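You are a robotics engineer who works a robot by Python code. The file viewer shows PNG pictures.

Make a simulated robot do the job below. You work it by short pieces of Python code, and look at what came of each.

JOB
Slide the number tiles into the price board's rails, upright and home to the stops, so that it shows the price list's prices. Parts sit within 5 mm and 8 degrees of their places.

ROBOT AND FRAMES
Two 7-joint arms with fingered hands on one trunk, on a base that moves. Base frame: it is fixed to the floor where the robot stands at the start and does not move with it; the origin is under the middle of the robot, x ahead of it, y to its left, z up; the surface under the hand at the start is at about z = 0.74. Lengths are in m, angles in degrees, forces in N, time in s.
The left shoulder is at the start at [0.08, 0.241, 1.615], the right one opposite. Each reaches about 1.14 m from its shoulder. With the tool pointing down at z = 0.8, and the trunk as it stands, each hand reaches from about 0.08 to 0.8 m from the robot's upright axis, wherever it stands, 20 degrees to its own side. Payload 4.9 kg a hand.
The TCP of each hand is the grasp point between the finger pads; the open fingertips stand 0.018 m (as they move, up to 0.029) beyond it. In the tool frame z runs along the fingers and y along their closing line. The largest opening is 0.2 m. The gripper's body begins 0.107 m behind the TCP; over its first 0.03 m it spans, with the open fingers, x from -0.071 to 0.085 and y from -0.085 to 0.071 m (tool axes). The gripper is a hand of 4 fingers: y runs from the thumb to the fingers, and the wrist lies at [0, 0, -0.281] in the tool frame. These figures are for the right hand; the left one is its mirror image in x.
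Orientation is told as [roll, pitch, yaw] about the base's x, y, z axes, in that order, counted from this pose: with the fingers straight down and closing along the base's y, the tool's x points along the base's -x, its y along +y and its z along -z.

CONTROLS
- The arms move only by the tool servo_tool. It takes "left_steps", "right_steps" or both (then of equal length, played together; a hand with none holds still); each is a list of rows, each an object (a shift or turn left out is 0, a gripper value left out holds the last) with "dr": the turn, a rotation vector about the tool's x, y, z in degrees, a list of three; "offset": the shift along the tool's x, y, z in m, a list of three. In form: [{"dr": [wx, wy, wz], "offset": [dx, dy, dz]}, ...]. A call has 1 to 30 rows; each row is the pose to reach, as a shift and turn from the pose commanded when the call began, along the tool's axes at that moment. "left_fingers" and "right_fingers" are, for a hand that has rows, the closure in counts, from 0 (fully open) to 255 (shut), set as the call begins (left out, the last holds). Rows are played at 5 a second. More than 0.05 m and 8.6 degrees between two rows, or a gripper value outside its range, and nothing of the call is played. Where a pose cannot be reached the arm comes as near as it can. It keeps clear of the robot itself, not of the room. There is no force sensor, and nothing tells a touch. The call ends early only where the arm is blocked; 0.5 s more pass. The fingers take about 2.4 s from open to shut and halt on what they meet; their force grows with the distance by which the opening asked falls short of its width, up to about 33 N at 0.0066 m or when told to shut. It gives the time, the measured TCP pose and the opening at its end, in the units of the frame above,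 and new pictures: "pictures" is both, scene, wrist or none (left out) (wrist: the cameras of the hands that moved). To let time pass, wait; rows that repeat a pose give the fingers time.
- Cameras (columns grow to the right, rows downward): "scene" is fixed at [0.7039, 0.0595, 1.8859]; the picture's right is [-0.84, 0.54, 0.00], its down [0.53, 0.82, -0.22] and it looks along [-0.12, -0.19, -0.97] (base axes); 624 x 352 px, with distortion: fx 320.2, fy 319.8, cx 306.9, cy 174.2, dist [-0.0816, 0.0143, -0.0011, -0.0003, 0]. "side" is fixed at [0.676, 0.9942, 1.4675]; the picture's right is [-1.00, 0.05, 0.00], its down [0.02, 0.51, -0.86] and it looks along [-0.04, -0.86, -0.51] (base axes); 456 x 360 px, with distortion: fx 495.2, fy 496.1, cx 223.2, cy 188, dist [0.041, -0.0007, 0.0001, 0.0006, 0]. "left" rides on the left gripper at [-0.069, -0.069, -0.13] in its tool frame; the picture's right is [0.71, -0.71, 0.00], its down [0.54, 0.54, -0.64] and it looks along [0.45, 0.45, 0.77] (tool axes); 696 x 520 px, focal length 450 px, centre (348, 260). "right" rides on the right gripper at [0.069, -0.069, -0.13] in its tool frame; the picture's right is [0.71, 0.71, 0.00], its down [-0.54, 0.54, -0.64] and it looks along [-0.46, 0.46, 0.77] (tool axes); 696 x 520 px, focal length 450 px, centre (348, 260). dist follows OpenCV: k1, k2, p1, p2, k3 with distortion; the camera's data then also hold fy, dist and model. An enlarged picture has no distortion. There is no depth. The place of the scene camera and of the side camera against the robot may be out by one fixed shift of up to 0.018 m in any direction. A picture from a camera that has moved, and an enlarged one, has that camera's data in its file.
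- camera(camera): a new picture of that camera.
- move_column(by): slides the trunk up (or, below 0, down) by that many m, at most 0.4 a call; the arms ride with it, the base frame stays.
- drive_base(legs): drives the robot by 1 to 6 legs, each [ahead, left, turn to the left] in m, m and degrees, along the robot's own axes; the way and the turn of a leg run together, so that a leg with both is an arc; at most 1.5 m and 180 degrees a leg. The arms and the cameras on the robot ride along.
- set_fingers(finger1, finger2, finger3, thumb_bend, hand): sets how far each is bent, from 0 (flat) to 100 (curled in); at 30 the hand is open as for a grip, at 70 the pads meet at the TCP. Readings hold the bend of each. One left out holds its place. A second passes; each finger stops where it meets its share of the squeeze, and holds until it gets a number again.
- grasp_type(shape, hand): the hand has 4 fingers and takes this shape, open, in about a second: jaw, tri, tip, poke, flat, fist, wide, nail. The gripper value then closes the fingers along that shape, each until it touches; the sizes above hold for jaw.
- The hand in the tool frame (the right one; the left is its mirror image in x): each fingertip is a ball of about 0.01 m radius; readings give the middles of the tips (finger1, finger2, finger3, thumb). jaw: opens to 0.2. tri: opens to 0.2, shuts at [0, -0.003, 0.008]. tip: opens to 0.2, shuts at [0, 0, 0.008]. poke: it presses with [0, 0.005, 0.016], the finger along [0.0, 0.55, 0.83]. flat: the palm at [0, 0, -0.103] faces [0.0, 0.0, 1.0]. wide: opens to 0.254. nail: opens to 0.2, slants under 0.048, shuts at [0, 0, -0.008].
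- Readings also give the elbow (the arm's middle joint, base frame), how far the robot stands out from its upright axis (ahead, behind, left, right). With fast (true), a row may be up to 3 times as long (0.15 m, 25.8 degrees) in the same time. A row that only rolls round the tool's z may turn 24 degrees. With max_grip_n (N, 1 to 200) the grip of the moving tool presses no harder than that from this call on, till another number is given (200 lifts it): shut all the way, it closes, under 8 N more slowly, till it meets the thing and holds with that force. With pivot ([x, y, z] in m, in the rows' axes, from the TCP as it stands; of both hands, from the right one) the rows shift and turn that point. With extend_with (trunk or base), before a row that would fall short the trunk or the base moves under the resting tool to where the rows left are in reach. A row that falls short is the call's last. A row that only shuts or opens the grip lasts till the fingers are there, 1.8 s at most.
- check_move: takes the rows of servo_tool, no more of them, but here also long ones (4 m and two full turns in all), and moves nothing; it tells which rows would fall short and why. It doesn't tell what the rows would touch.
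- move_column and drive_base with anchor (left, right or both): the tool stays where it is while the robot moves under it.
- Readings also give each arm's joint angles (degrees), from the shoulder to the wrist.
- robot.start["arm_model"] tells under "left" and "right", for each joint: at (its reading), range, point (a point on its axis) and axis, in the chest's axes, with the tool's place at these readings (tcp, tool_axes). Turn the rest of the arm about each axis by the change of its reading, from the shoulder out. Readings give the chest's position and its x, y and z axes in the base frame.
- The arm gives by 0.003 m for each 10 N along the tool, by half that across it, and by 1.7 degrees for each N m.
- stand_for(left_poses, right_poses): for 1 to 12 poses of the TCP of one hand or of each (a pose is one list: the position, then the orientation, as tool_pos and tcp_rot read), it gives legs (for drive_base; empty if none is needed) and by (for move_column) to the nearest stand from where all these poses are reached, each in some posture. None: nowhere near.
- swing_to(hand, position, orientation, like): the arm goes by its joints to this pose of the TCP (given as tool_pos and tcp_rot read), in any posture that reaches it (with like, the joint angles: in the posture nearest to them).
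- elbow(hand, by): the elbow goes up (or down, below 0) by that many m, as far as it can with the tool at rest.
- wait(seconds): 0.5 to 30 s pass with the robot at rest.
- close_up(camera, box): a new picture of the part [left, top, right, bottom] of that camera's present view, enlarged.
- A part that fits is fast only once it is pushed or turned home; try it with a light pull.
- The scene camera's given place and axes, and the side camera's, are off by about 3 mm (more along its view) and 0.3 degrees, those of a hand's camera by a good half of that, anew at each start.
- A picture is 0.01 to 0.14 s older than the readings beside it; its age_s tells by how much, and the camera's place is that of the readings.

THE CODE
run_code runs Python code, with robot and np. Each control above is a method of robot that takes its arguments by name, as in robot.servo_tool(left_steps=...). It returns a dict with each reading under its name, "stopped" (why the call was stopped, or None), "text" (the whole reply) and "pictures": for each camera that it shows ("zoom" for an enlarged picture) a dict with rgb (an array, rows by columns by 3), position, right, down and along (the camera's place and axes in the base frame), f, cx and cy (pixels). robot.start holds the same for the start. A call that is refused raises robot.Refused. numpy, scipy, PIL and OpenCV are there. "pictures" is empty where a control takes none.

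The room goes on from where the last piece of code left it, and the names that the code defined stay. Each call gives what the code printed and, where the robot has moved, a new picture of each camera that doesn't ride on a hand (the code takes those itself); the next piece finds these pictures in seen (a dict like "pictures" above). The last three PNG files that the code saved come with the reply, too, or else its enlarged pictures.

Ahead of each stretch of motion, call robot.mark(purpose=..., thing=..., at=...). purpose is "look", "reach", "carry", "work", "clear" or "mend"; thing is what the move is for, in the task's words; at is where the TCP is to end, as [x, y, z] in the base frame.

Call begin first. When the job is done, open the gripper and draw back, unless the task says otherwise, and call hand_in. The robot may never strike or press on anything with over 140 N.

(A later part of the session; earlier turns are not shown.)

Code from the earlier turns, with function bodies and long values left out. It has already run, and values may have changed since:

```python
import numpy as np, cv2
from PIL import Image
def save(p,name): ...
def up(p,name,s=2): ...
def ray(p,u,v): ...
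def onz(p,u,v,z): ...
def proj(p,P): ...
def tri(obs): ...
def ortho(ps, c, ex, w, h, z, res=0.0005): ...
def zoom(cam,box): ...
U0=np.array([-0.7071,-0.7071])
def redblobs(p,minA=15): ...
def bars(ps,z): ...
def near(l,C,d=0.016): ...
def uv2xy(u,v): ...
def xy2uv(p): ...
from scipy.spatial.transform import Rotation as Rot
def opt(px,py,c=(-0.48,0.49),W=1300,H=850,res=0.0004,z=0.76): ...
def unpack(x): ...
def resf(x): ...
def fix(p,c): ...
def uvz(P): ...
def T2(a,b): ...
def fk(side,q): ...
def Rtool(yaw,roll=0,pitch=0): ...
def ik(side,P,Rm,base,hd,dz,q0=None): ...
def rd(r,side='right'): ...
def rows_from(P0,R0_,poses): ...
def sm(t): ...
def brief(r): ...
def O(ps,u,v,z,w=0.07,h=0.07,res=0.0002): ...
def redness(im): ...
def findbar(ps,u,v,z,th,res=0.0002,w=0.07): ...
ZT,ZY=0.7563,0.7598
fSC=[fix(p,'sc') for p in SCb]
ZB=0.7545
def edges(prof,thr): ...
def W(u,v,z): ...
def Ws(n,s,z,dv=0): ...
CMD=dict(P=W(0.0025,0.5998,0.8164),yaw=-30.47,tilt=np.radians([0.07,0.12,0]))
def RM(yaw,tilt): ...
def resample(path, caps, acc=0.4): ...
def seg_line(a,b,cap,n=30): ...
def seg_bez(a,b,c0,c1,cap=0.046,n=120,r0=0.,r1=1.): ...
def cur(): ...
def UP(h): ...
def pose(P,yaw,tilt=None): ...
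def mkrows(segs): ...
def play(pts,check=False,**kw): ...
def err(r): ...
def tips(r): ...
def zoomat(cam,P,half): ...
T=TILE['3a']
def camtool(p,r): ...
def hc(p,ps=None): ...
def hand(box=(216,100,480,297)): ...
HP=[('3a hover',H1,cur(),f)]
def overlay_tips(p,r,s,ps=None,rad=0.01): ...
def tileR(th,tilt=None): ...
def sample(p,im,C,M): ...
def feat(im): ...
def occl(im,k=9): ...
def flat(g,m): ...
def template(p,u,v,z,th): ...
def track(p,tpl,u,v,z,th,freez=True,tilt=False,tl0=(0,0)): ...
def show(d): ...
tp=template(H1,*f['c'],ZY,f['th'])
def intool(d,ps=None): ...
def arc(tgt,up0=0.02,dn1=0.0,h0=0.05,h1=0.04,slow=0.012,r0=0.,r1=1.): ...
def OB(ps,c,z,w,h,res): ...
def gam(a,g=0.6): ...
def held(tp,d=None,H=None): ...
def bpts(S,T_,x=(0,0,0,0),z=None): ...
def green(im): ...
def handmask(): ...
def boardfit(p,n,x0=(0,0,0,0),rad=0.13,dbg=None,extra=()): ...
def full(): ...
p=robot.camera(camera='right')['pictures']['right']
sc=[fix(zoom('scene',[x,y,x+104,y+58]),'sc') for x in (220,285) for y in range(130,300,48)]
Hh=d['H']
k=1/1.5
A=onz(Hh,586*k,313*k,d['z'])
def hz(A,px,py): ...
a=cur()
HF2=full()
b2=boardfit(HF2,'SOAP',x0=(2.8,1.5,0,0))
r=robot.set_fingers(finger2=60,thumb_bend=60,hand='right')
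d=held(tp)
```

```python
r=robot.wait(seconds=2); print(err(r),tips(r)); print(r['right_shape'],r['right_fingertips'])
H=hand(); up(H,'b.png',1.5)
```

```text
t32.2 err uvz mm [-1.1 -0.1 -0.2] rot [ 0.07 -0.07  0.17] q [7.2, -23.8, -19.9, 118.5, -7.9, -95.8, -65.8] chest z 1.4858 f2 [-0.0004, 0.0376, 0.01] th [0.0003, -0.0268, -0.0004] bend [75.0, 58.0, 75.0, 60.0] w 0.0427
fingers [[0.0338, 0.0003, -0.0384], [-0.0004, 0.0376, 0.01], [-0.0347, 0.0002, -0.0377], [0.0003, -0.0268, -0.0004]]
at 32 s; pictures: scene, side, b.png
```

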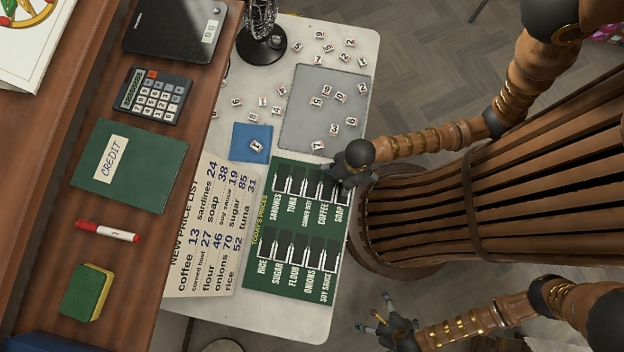

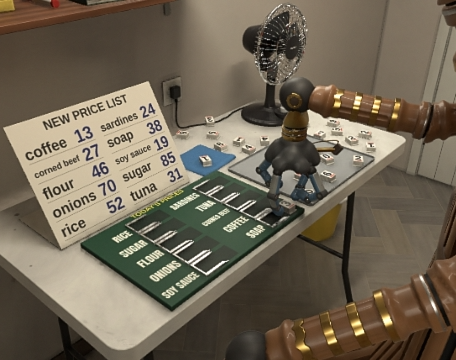

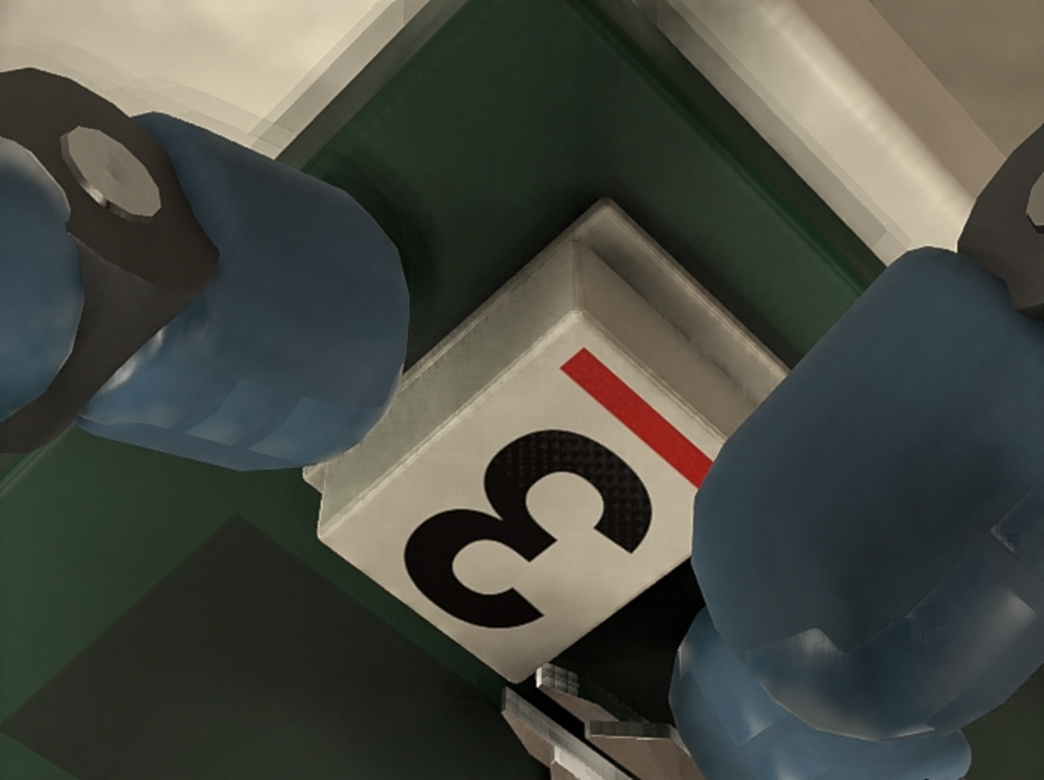

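```python
r=play([cur()],max_grip_n=200); print(err(r),tips(r))
r=robot.set_fingers(finger2=61,thumb_bend=61,hand='right'); print(err(r),tips(r))
H=hand(); up(H,'b.png',1.5)
```

```text
t32.9 err uvz mm [-1.1 -0.1 -0.2] rot [ 0.07 -0.07  0.17] q [7.2, -23.8, -19.9, 118.5, -7.9, -95.8, -65.8] chest z 1.4858 f2 [0.0001, 0.0357, 0.0083] th [-0.0005, -0.0271, 0.002] bend [75.0, 60.0, 75.0, 61.0] w 0.0442
t34.2 err uvz mm [-1.1 -0.1 -0.2] rot [ 0.07 -0.07  0.17] q [7.2, -23.8, -19.9, 118.5, -7.9, -95.8, -65.8] chest z 1.4858 f2 [-0.0005, 0.0323, 0.0078] th [0.0004, -0.0271, 0.0054] bend [75.0, 61.0, 75.0, 62.0] w 0.0467
at 34 s; pictures: scene, side, b.png
```

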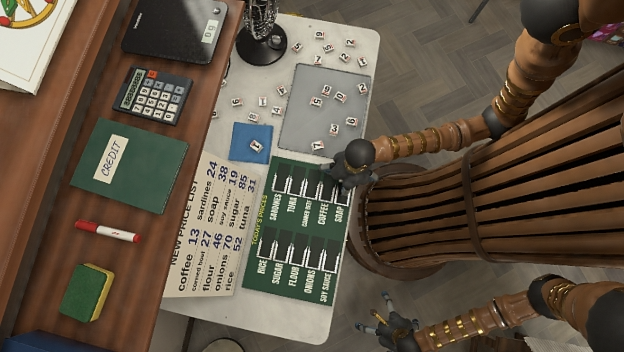

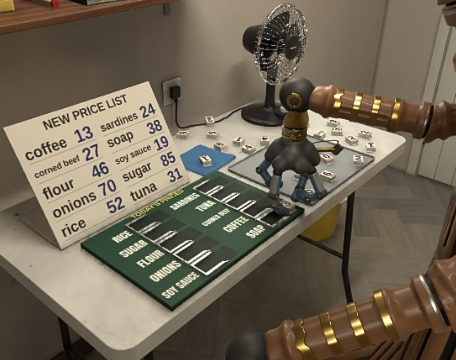

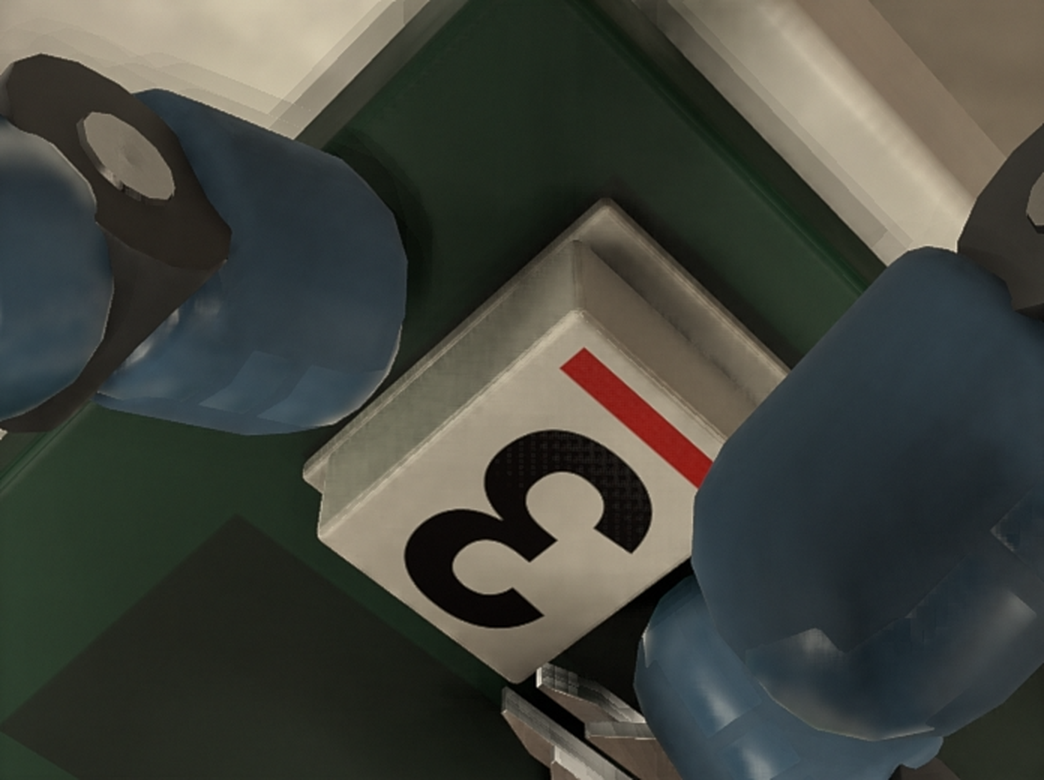

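```python
MT=np.array([0.0692,-0.0688,-0.1308])
Hv=hc(HP[0][1],HP[0][2]); f=findbar(Hv,T['u'],T['v'],ZY,T['th'],res=0.0001); tp=template(Hv,*f['c'],ZY,f['th']); print(f['L'],f['c'])
d=held(tp,dict(u=-0.2935,v=0.3768,z=0.772,th=0.5,tilt=(0,0))); HF2=full(); b=boardfit(HF2,'SOAP',x0=(1.1,1.4,0.5,0)); print(b['x'],b['rms'],'tile top over board',d['z']-b['z'])
def inslot(d,b): q=np.array([d['u'],d['v']])-b['o']; return np.array([q@b['e1'],q@b['e2'],d['z']-b['z']])*1000, d['th']-b['th']
print('in slot',inslot(d,b))
ZG=0.0046   # tile top beyond the TCP at the pinch
tgt=pose(W(d['u'],d['v'],d['z']+ZG),-45+d['th']); print(uvz(tgt[0]),uvz(CMD['P']))
robot.mark(purpose='mend',thing='number tile 3: pinch it evenly',at=list(tgt[0]))
r=play(mkrows(seg_line(cur(),tgt,0.003))); print(err(r),tips(r))
d=held(tp,d)
```

```text
0.021956786036444922 [-0.07544223  0.52941691]
tile u=-293.92 v=376.54 z=772.30 th=0.50 tilt=[ 0.19 -0.35] rms=0.048 vis=0.91 in tool [-1.8  5.3  9.1]
[ 1.15139761  1.22678518  0.63394798 -0.11300303] 0.08674521579993726 tile top over board 0.01716565373975376
in slot (array([89.56164692,  1.49020411, 17.16565374]), np.float64(0.08743800076784686))
[-0.2939  0.3765  0.7769] [-0.2886  0.3748  0.7814]
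t35.1 err uvz mm [-0.5  0.1 -0.3] rot [0.07 0.07 0.2 ] q [7.1, -23.1, -20.5, 117.4, -7.9, -95.4, -65.1] chest z 1.4858 f2 [-0.0005, 0.0323, 0.0078] th [0.0001, -0.0257, 0.002] bend [75.0, 61.0, 75.0, 62.0] w 0.0443
tile u=-293.73 v=375.81 z=772.37 th=0.51 tilt=[ 0.14 -0.01] rms=0.033 vis=0.94 in tool [ 0.7 -0.2  4.5]
at 35 s; pictures: scene, side, 278_zoom.png, 281_zoom.png
```

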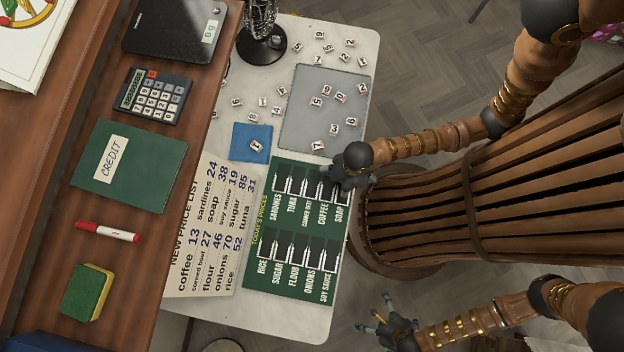

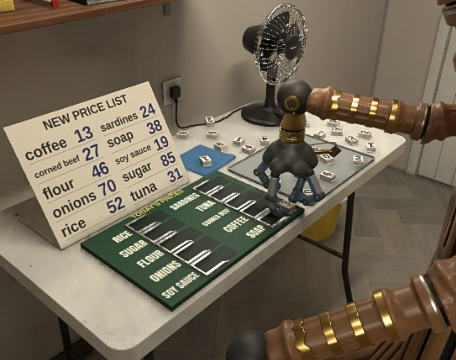

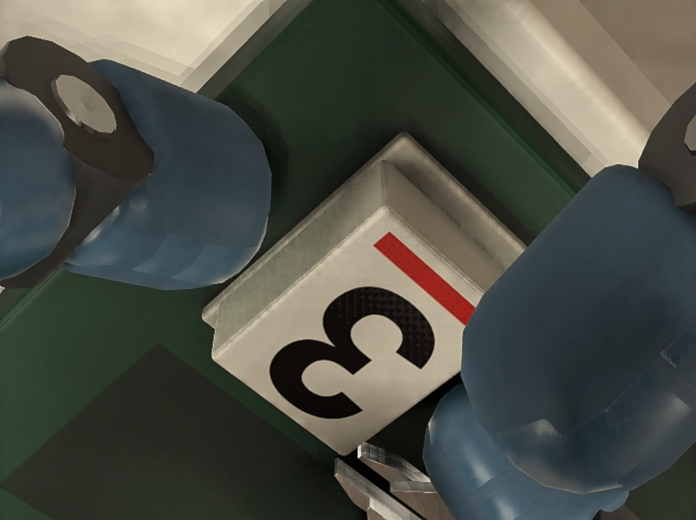

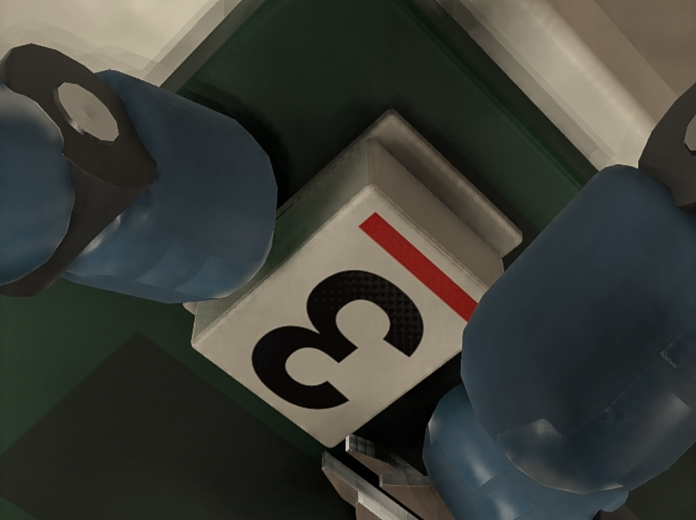

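```python
for i in range(4):
    r=robot.wait(seconds=0.7); print(r['time'],tips(r))
up(zoomat('side',CMD['P']+UP(0.04),45),'c.png',2.5); up(full(),'a.png',1.5)
```

```text
35.8 f2 [-0.0005, 0.0323, 0.0078] th [0.0001, -0.0273, 0.004] bend [75.0, 61.0, 75.0, 62.0] w 0.0457
36.5 f2 [-0.0005, 0.0323, 0.0078] th [0.0001, -0.0273, 0.004] bend [75.0, 61.0, 75.0, 62.0] w 0.0463
37.2 f2 [-0.0005, 0.0323, 0.0078] th [0.0001, -0.0273, 0.004] bend [75.0, 61.0, 75.0, 62.0] w 0.046
37.9 f2 [-0.0005, 0.0323, 0.0078] th [0.0004, -0.0259, 0.0025] bend [75.0, 61.0, 75.0, 62.0] w 0.0447
at 38 s; pictures: scene, side, c.png, a.png
```

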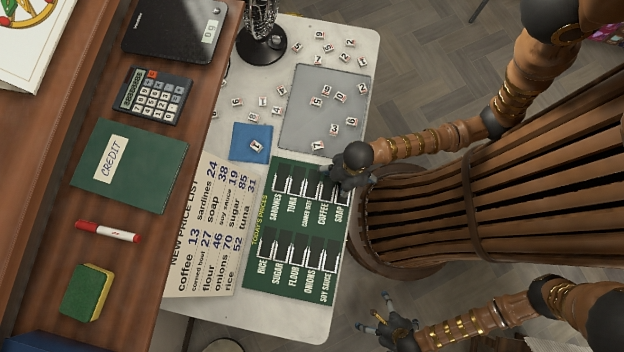

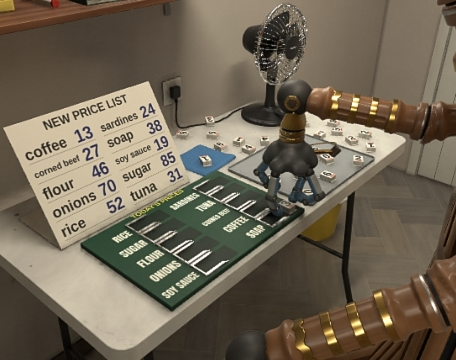

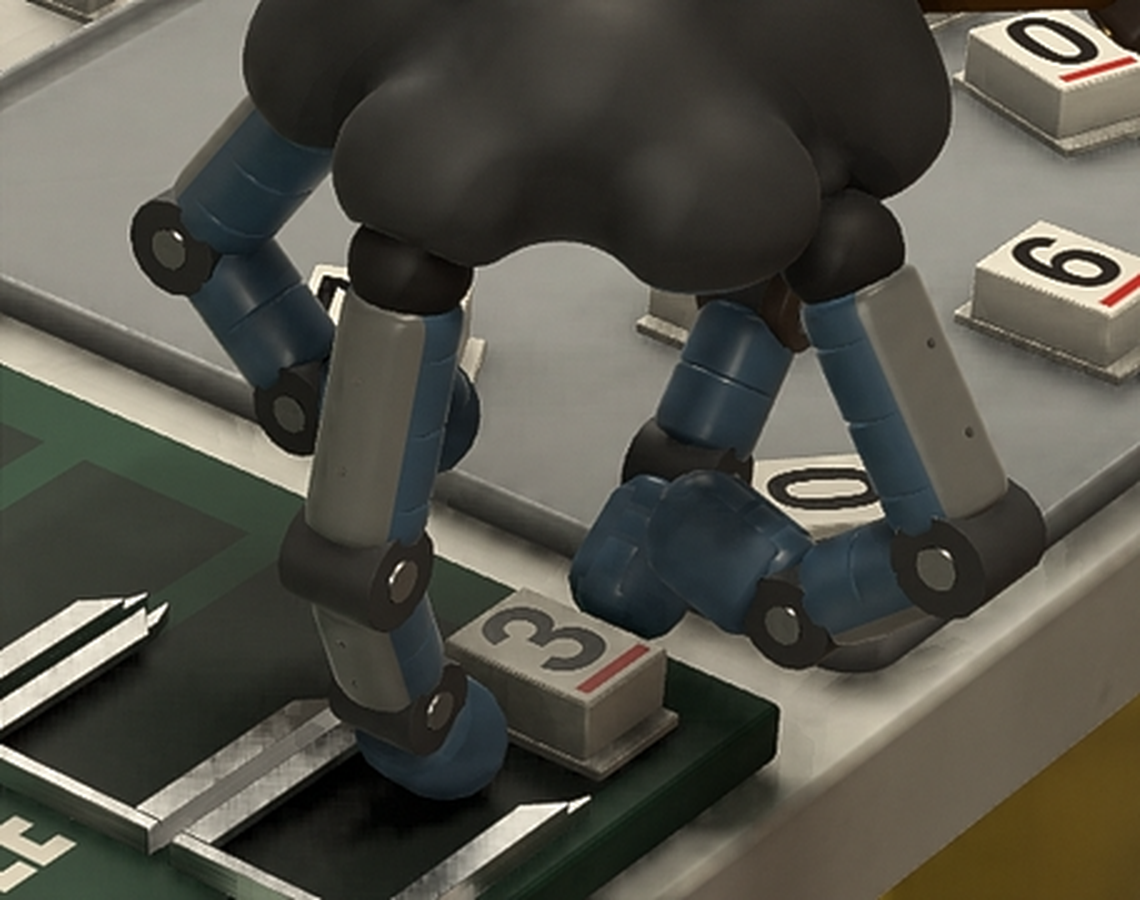

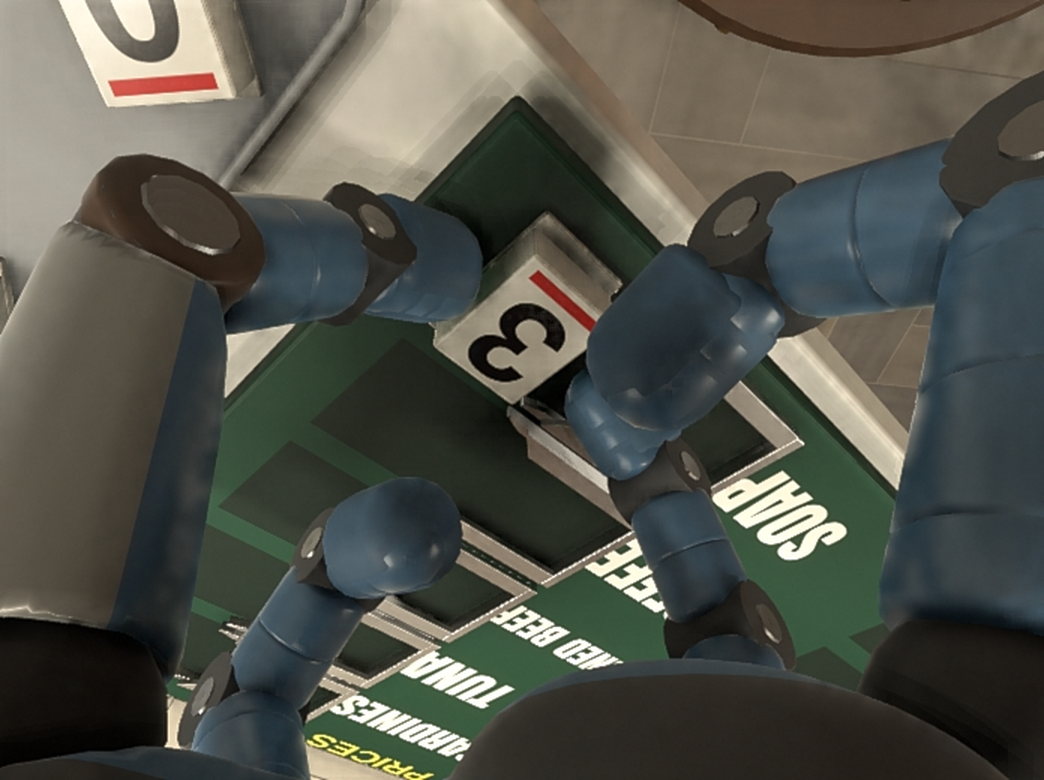

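```python
r=robot.set_fingers(finger2=64.7,thumb_bend=64.7,hand='right'); print(err(r),tips(r))
d=held(tp,d); HF2=full(); b=boardfit(HF2,'SOAP',x0=(1.1,1.4,0.5,0)); print(b['x'],b['rms'],inslot(d,b))
up(d['H'],'b.png',1.5); up(zoomat('side',CMD['P'],38),'c.png',2)
```

```text
t39.1 err uvz mm [-0.4  0.1  0. ] rot [ 0.07 -0.07  0.2 ] q [7.1, -23.2, -20.4, 117.5, -7.8, -95.4, -65.1] chest z 1.4858 f2 [0.0005, 0.0256, 0.0089] th [0.0003, -0.0172, -0.0007] bend [75.0, 63.0, 75.0, 64.0] w 0.0387
tile u=-298.53 v=375.94 z=773.85 th=-0.80 tilt=[ 0.17 -8.9 ] rms=0.062 vis=0.85 in tool [0.6 4.6 3. ]
[ 1.30082113  0.44390488  0.33039568 -0.15124763] 0.09179266359553302 (array([84.80463465,  1.72315301, 19.02227845]), np.float64(-1.1775895742755687))
at 39 s; pictures: scene, side, b.png, c.png
```

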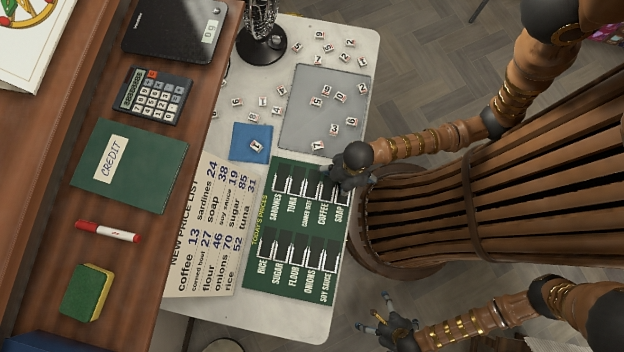

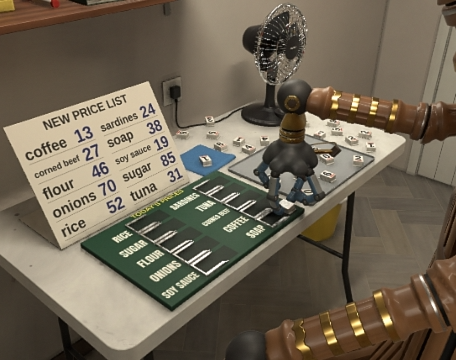

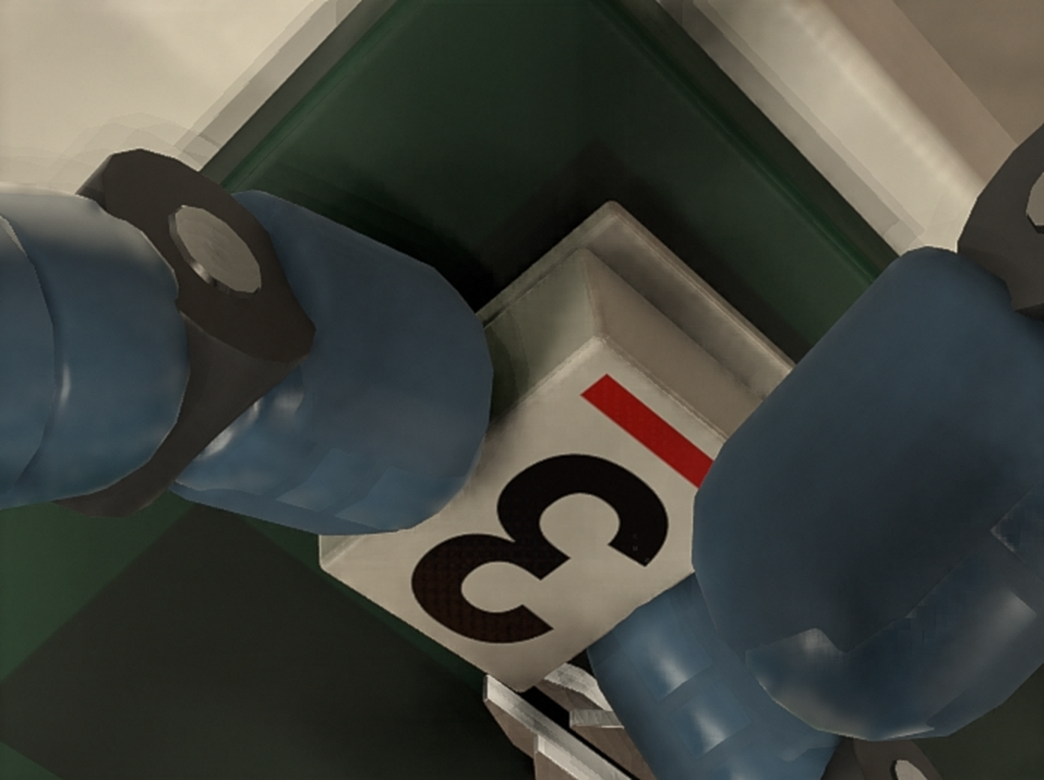

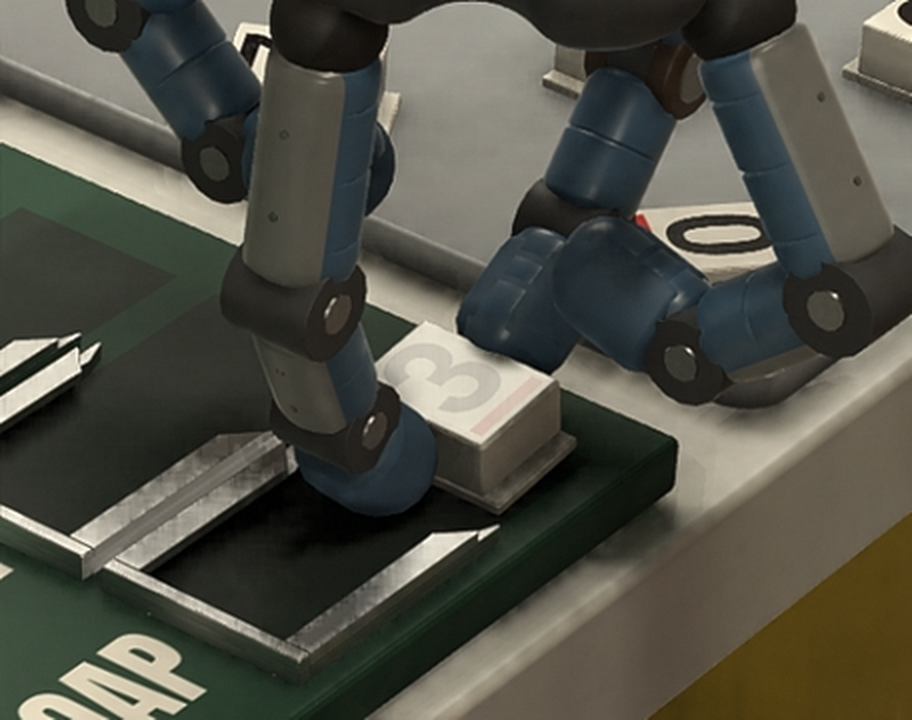

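```python
robot.mark(purpose='mend',thing='number tile 3: let go and change to the fingertip pinch',at=list(CMD['P']+UP(0.04)))
r=robot.set_fingers(finger2=61,thumb_bend=61,hand='right'); print(err(r),tips(r))
a=cur(); r=play(mkrows(seg_line(a,pose(a[0]+UP(0.04),a[1]),0.014))); print(err(r),tips(r))
r=robot.grasp_type(shape='tip',hand='right'); print(err(r),r['right_fingertips'],r['right_bend'],r['right_gripper_width'])
up(full(),'a.png',1.5); up(zoomat('side',CMD['P']+UP(0.04),70),'c.png',2.5)
```

```text
t40.3 err uvz mm [-0.4  0.1  0. ] rot [ 0.07 -0.07  0.2 ] q [7.1, -23.2, -20.4, 117.5, -7.9, -95.4, -65.1] chest z 1.4858 f2 [0.0003, 0.0327, 0.0073] th [-0.0008, -0.0315, 0.0065] bend [75.0, 61.0, 75.0, 61.0] w 0.05
t41.4 err uvz mm [-0.2 -0.9  1.2] rot [ 0.07 -0.07  0.2 ] q [6.6, -23.0, -20.9, 123.0, -8.1, -101.1, -64.9] chest z 1.4858 f2 [0.0003, 0.0327, 0.0073] th [0.0002, -0.03, 0.0069] bend [75.0, 61.0, 75.0, 61.0] w 0.0496
t42.3 err uvz mm [-0.2 -0.7  0.8] rot [ 0.07 -0.07  0.2 ] q [6.6, -22.9, -20.9, 122.9, -8.1, -101.1, -64.9] chest z 1.4858 [[0.1383, -0.0002, -0.0068], [0.0001, 0.1095, 0.0095], [-0.14, -0.0006, -0.0078], [0.0, -0.11, 0.0091]] [10.0, 30.0, 0.0, 32.0] 0.1907
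at 42 s; pictures: scene, side, a.png, c.png
```

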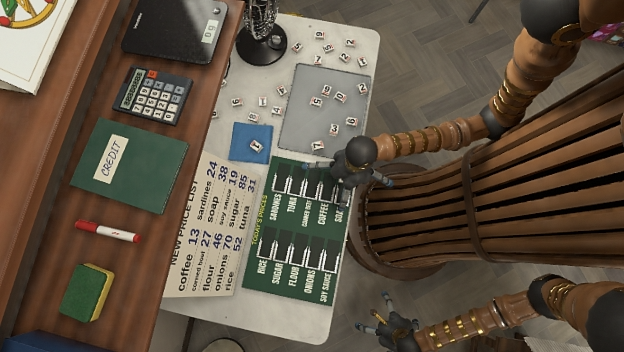

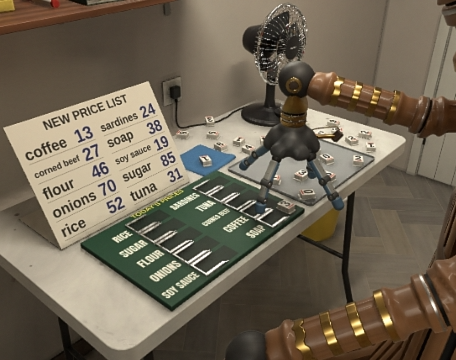

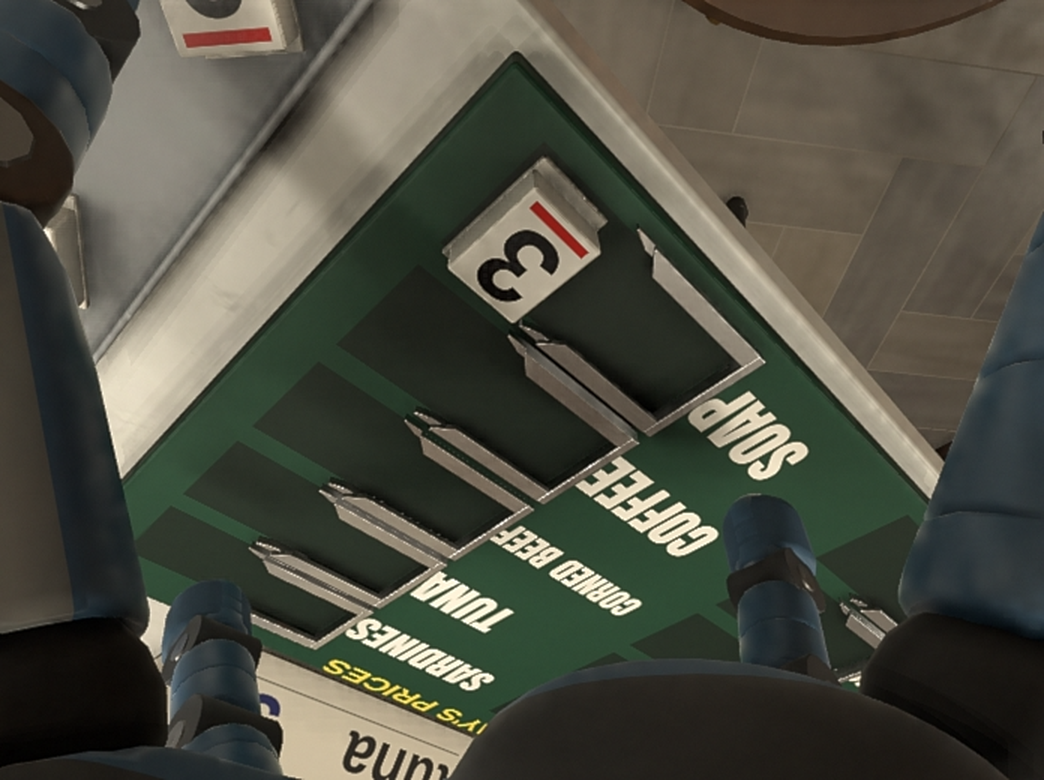

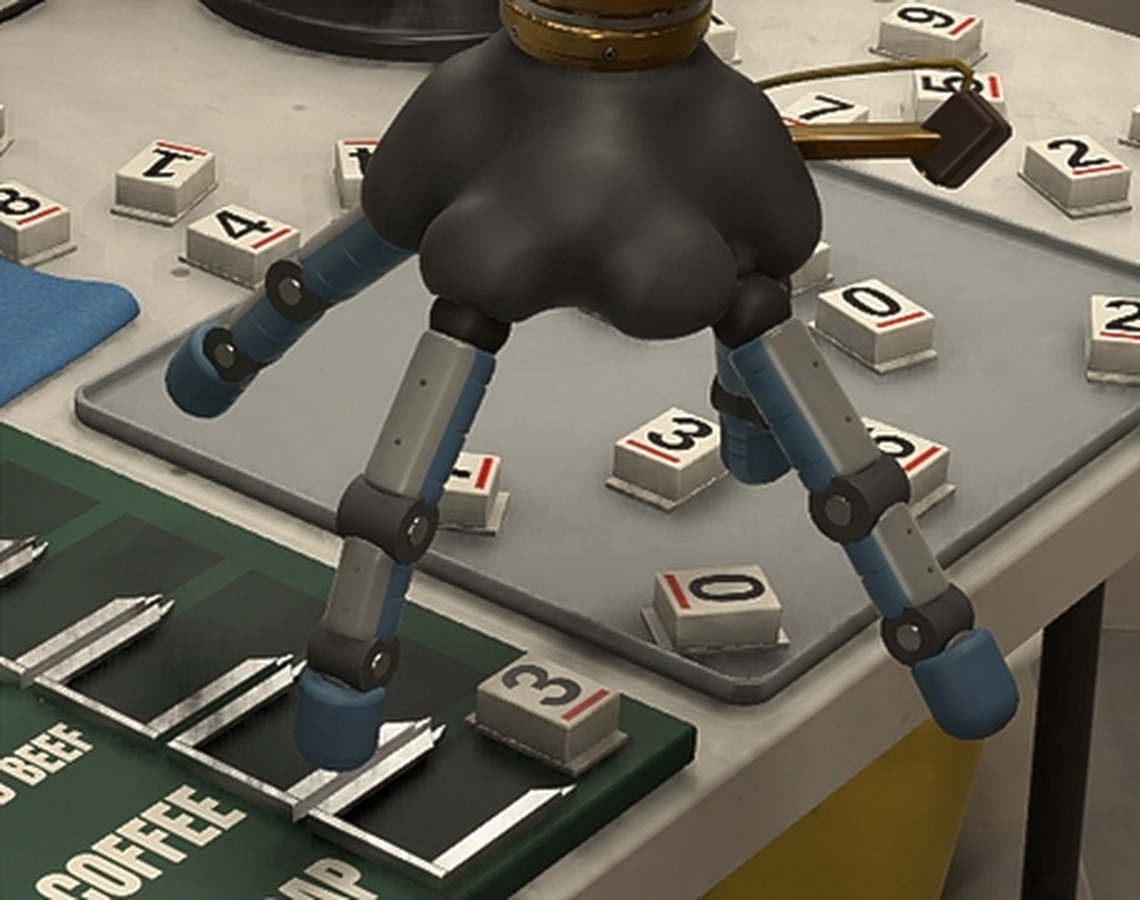

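```python
HF2=full(); b=boardfit(HF2,'SOAP',x0=(1.1,1.4,0.5,0)); d=track(hand(),tp,-0.294,0.376,0.772,0.5,tilt=True); print(show(d),b['x'],b['rms'],inslot(d,b))
a=cur(); tgt=pose(W(d['u'],d['v'],d['z']+ZG+0.022),-45+d['th'])
robot.mark(purpose='mend',thing='number tile 3: pinch it again',at=list(W(d['u'],d['v'],d['z']+ZG)))
pts=[tuple(a[k]+(tgt[k]-a[k])*sm(i/10) for k in range(3)) for i in range(1,11)]
r=play(pts,right_fingers=208); print(err(r),tips(r),r['right_fingertips'])
d=held(tp,d); up(full(),'a.png',1.5); up(zoomat('side',CMD['P'],38),'c.png',2)
```

```text
u=-295.13 v=376.78 z=771.26 th=-0.64 tilt=[ 0.23 -0.28] rms=0.028 vis=0.97 [ 2.02974573  0.51071322  0.03559568 -0.19931768] 0.08527809916147207 (array([87.47746577,  2.4906163 , 16.72397394]), np.float64(-0.9750808297808412))
t47.7 err uvz mm [0.8 1.2 0.4] rot [0.   0.   0.34] q [8.1, -23.2, -21.6, 120.2, -8.4, -98.3, -64.5] chest z 1.4862 f2 [-0.001, 0.0278, 0.0083] th [-0.0003, -0.0285, 0.0082] bend [0.0, 63.0, 0.0, 63.0] w 0.037 [[0.1453, 0.0003, -0.0129], [-0.001, 0.0278, 0.0083], [-0.145, -0.0002, -0.0131], [-0.0003, -0.0285, 0.0082]]
tile u=-296.06 v=376.34 z=771.47 th=-0.72 tilt=[ 0.2  -0.09] rms=0.034 vis=0.97 in tool [ 0.4  0.9 26.4]
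at 48 s; pictures: scene, side, a.png, c.png
```

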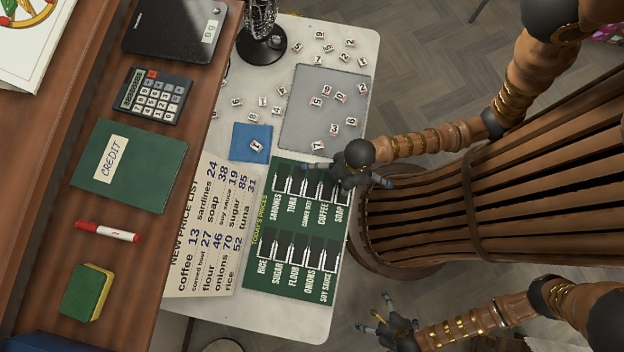

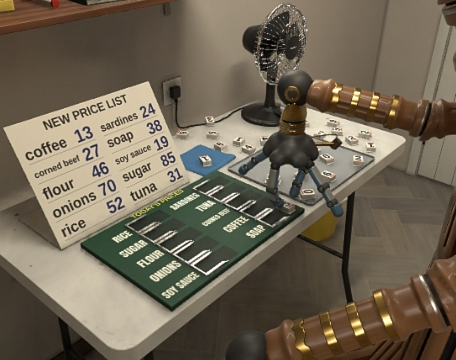

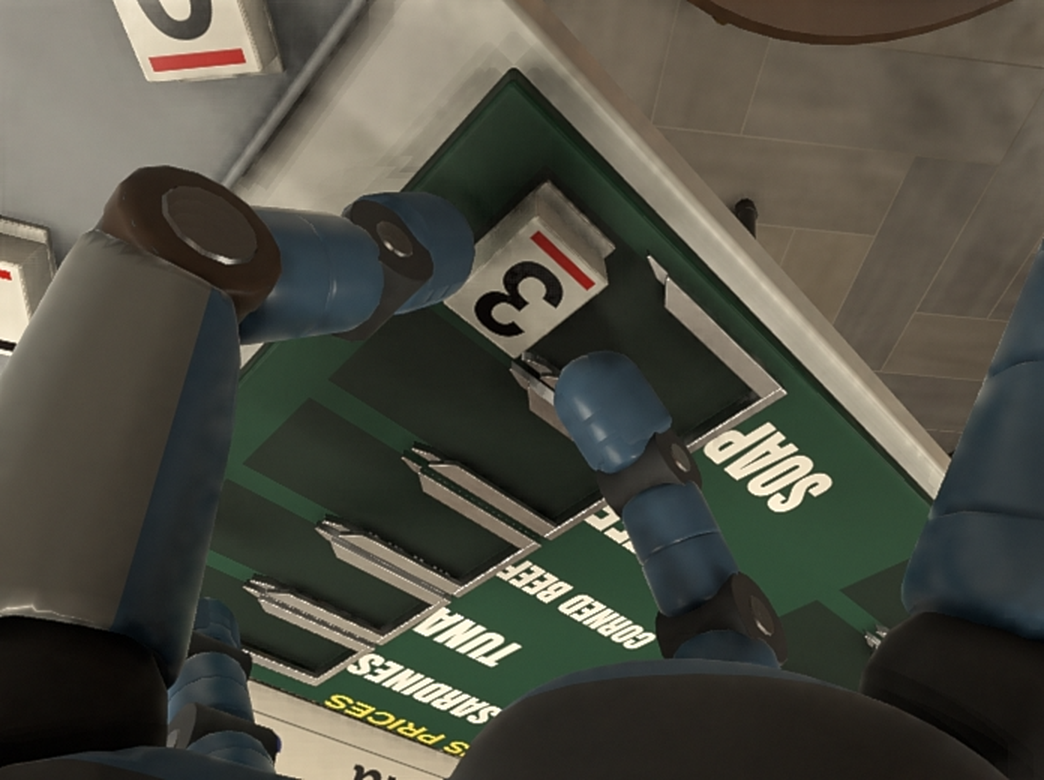

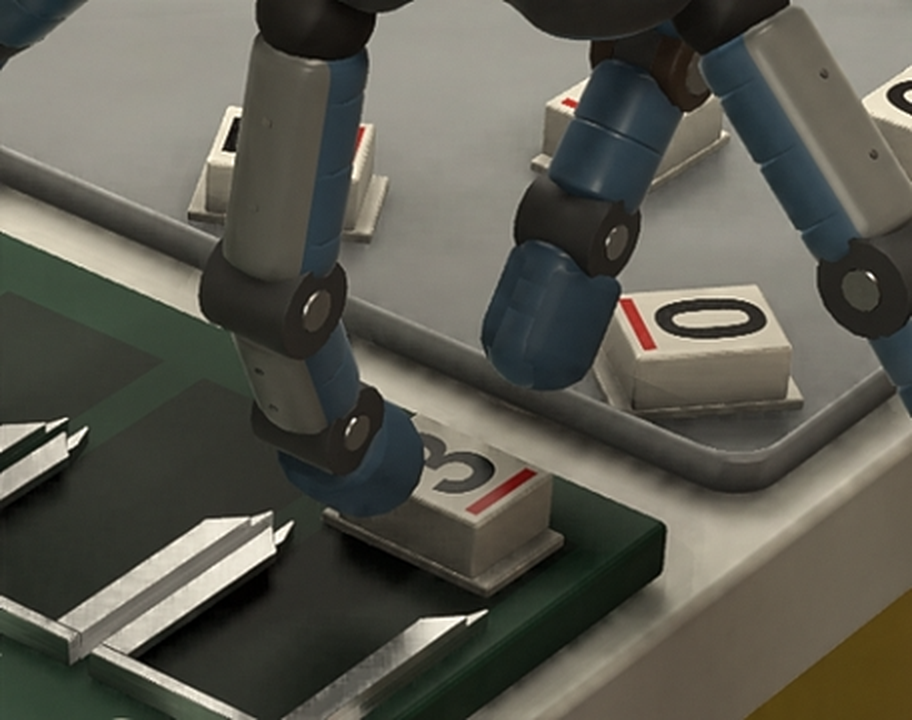

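```python
tgt=pose(W(d['u'],d['v'],d['z']+ZG),-45+d['th'])
r=play(mkrows(seg_line(cur(),tgt,0.008))); print(err(r),tips(r))
d=held(tp,d)
r=play([cur()],right_fingers=223); print(err(r),tips(r))
d=held(tp,d)
MASKP=[[(262,375),(330,355),(425,335),(440,400),(500,440),(575,490),(600,545),(625,645),(495,680),(450,765),(262,765),(262,680),(262,600),(228,580),(248,440)],
 [(690,420),(640,345),(640,250),(565,200),(520,225),(490,200),(400,165),(300,165),(270,60),(270,0),(1030,0),(1030,230),(925,420),(890,590),(865,655),(795,648),(790,585),(738,535),(712,482)]]
HM=handmask()
HF2=full(); b=boardfit(HF2,'SOAP',x0=(1.1,1.4,0.3,0),dbg='a.png'); print(b['x'],b['rms'],inslot(d,b))
up(d['H'],'b.png',1.5); up(zoomat('side',CMD['P'],38),'c.png',2)
```

```text
t48.8 err uvz mm [-0.4  0.3  0.1] rot [-0.07  0.07 -0.08] q [8.1, -23.1, -21.4, 117.1, -8.3, -95.4, -63.7] chest z 1.4862 f2 [-0.001, 0.0278, 0.0083] th [-0.0003, -0.0285, 0.0082] bend [0.0, 63.0, 0.0, 63.0] w 0.037
tile u=-295.43 v=376.55 z=772.52 th=-0.30 tilt=[0.14 0.09] rms=0.031 vis=0.97 in tool [-0.2 -0.6  3.5]
t50.3 err uvz mm [-0.4  0.5  0.4] rot [-0.07  0.07 -0.08] q [8.1, -23.1, -21.4, 117.1, -8.3, -95.3, -63.7] chest z 1.4862 f2 [-0.0002, 0.0209, 0.007] th [0.0004, -0.0205, 0.0068] bend [17.0, 66.0, 17.0, 65.0] w 0.0271
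tile u=-295.80 v=376.32 z=773.38 th=-0.30 tilt=[0.48 0.39] rms=0.035 vis=0.97 in tool [ 0.  -0.3  2.7]
[1.10845053 0.21430657 0.63433452 0.08779478] 0.11982220560484352 (array([87.73760983,  2.23764483, 18.24921144]), np.float64(-0.9179129857125418))
at 50 s; pictures: scene, side, a.png, b.png, c.png
```

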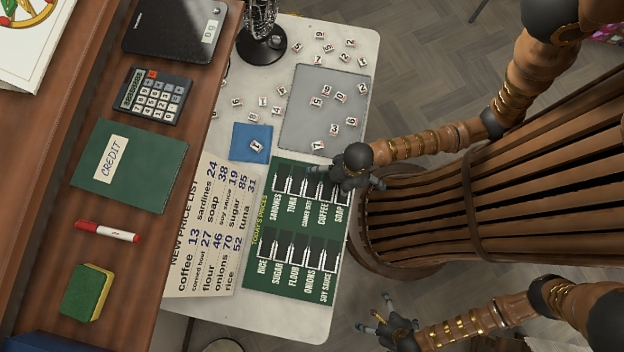

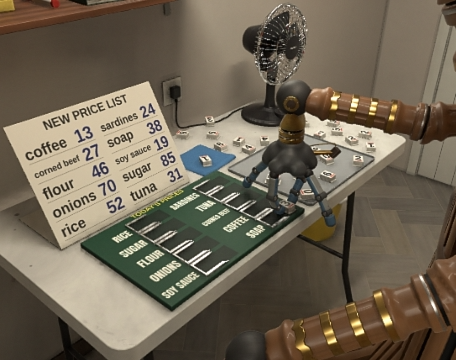

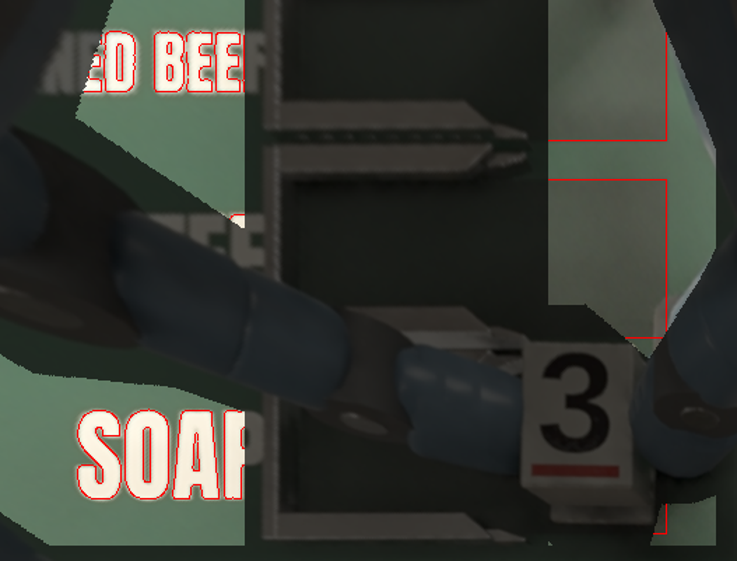

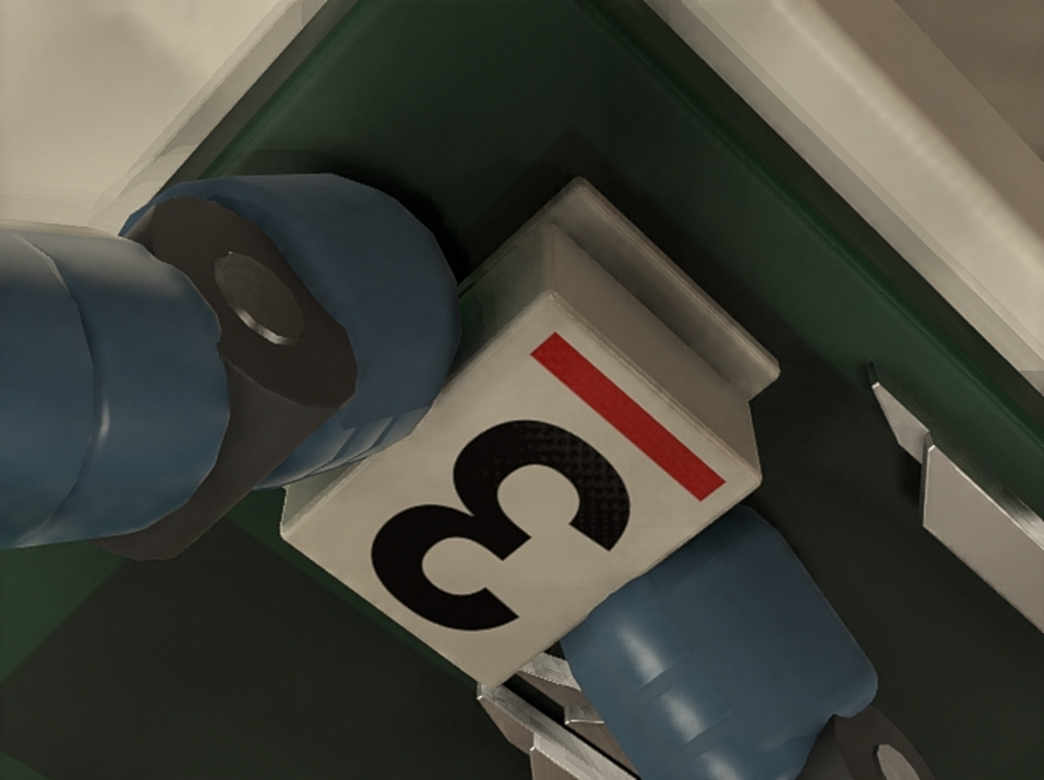

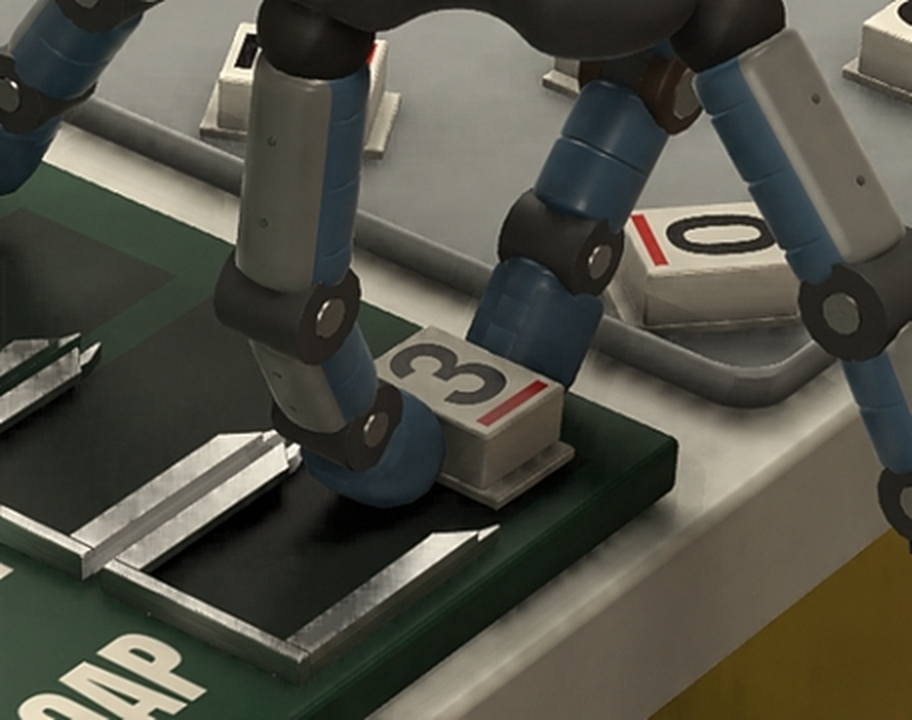

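```python
FLAT=17.0
def tile_to(d,b,s,h=0.0,t=0.0):
    # TCP pose that brings the held tile to s along the slot, h over lying flat
    P,y,tl=cur(); dy=b['th']-d['th']; dy=(dy+180)%360-180; C=W(d['u'],d['v'],d['z'])
    q=b['o']+b['e1']*s+b['e2']*t; Cn=W(q[0],q[1],b['z']+FLAT/1000+h)
    return pose(Cn+Rot.from_euler('z',dy,degrees=True).apply(P-C),y+dy,tl)
def look(n,tp,d=None,x0=None):
    d=held(tp,d); F_=full(); b=boardfit(F_,n,x0=x0 if x0 is not None else (1.1,0.8,0.3,0)); q,a=inslot(d,b)
    print('board',b['x'].round(2),round(b['rms'],3),'| tile s,t,h',q.round(2),'yaw',round(a,2)); b['F']=F_; return d,b
robot.mark(purpose='carry',thing='number tile 3 into the SOAP rails',at=list(tile_to(d,b,0.044)[0]))
p1=tile_to(d,b,0.084,0.0003); p2=tile_to(d,b,0.064,0.0)
r=play(mkrows(seg_line(cur(),p1,0.004)+seg_line(p1,p2,0.008))); print(err(r),tips(r))
d,b=look('SOAP',tp); up(d['H'],'b.png',1.5); up(zoomat('side',CMD['P'],38),'c.png',2)
```

```text
t51.8 err uvz mm [-0.4 -0.1  0.6] rot [-0.21  0.21 -0.1 ] q [7.2, -21.6, -24.2, 115.6, -8.9, -95.7, -60.9] chest z 1.4862 f2 [0.0003, 0.0218, 0.0071] th [0.0004, -0.0205, 0.0068] bend [26.0, 66.0, 26.0, 65.0] w 0.0271
tile u=-319.74 v=373.92 z=771.81 th=0.60 tilt=[0.16 0.13] rms=0.033 vis=0.97 in tool [-0.1 -0.   3. ]
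board [ 1.72 -0.04  1.01  0.1 ] 0.092 | tile s,t,h [63.17  0.36 16.3 ] yaw -0.03
at 52 s; pictures: scene, side, b.png, c.png
```

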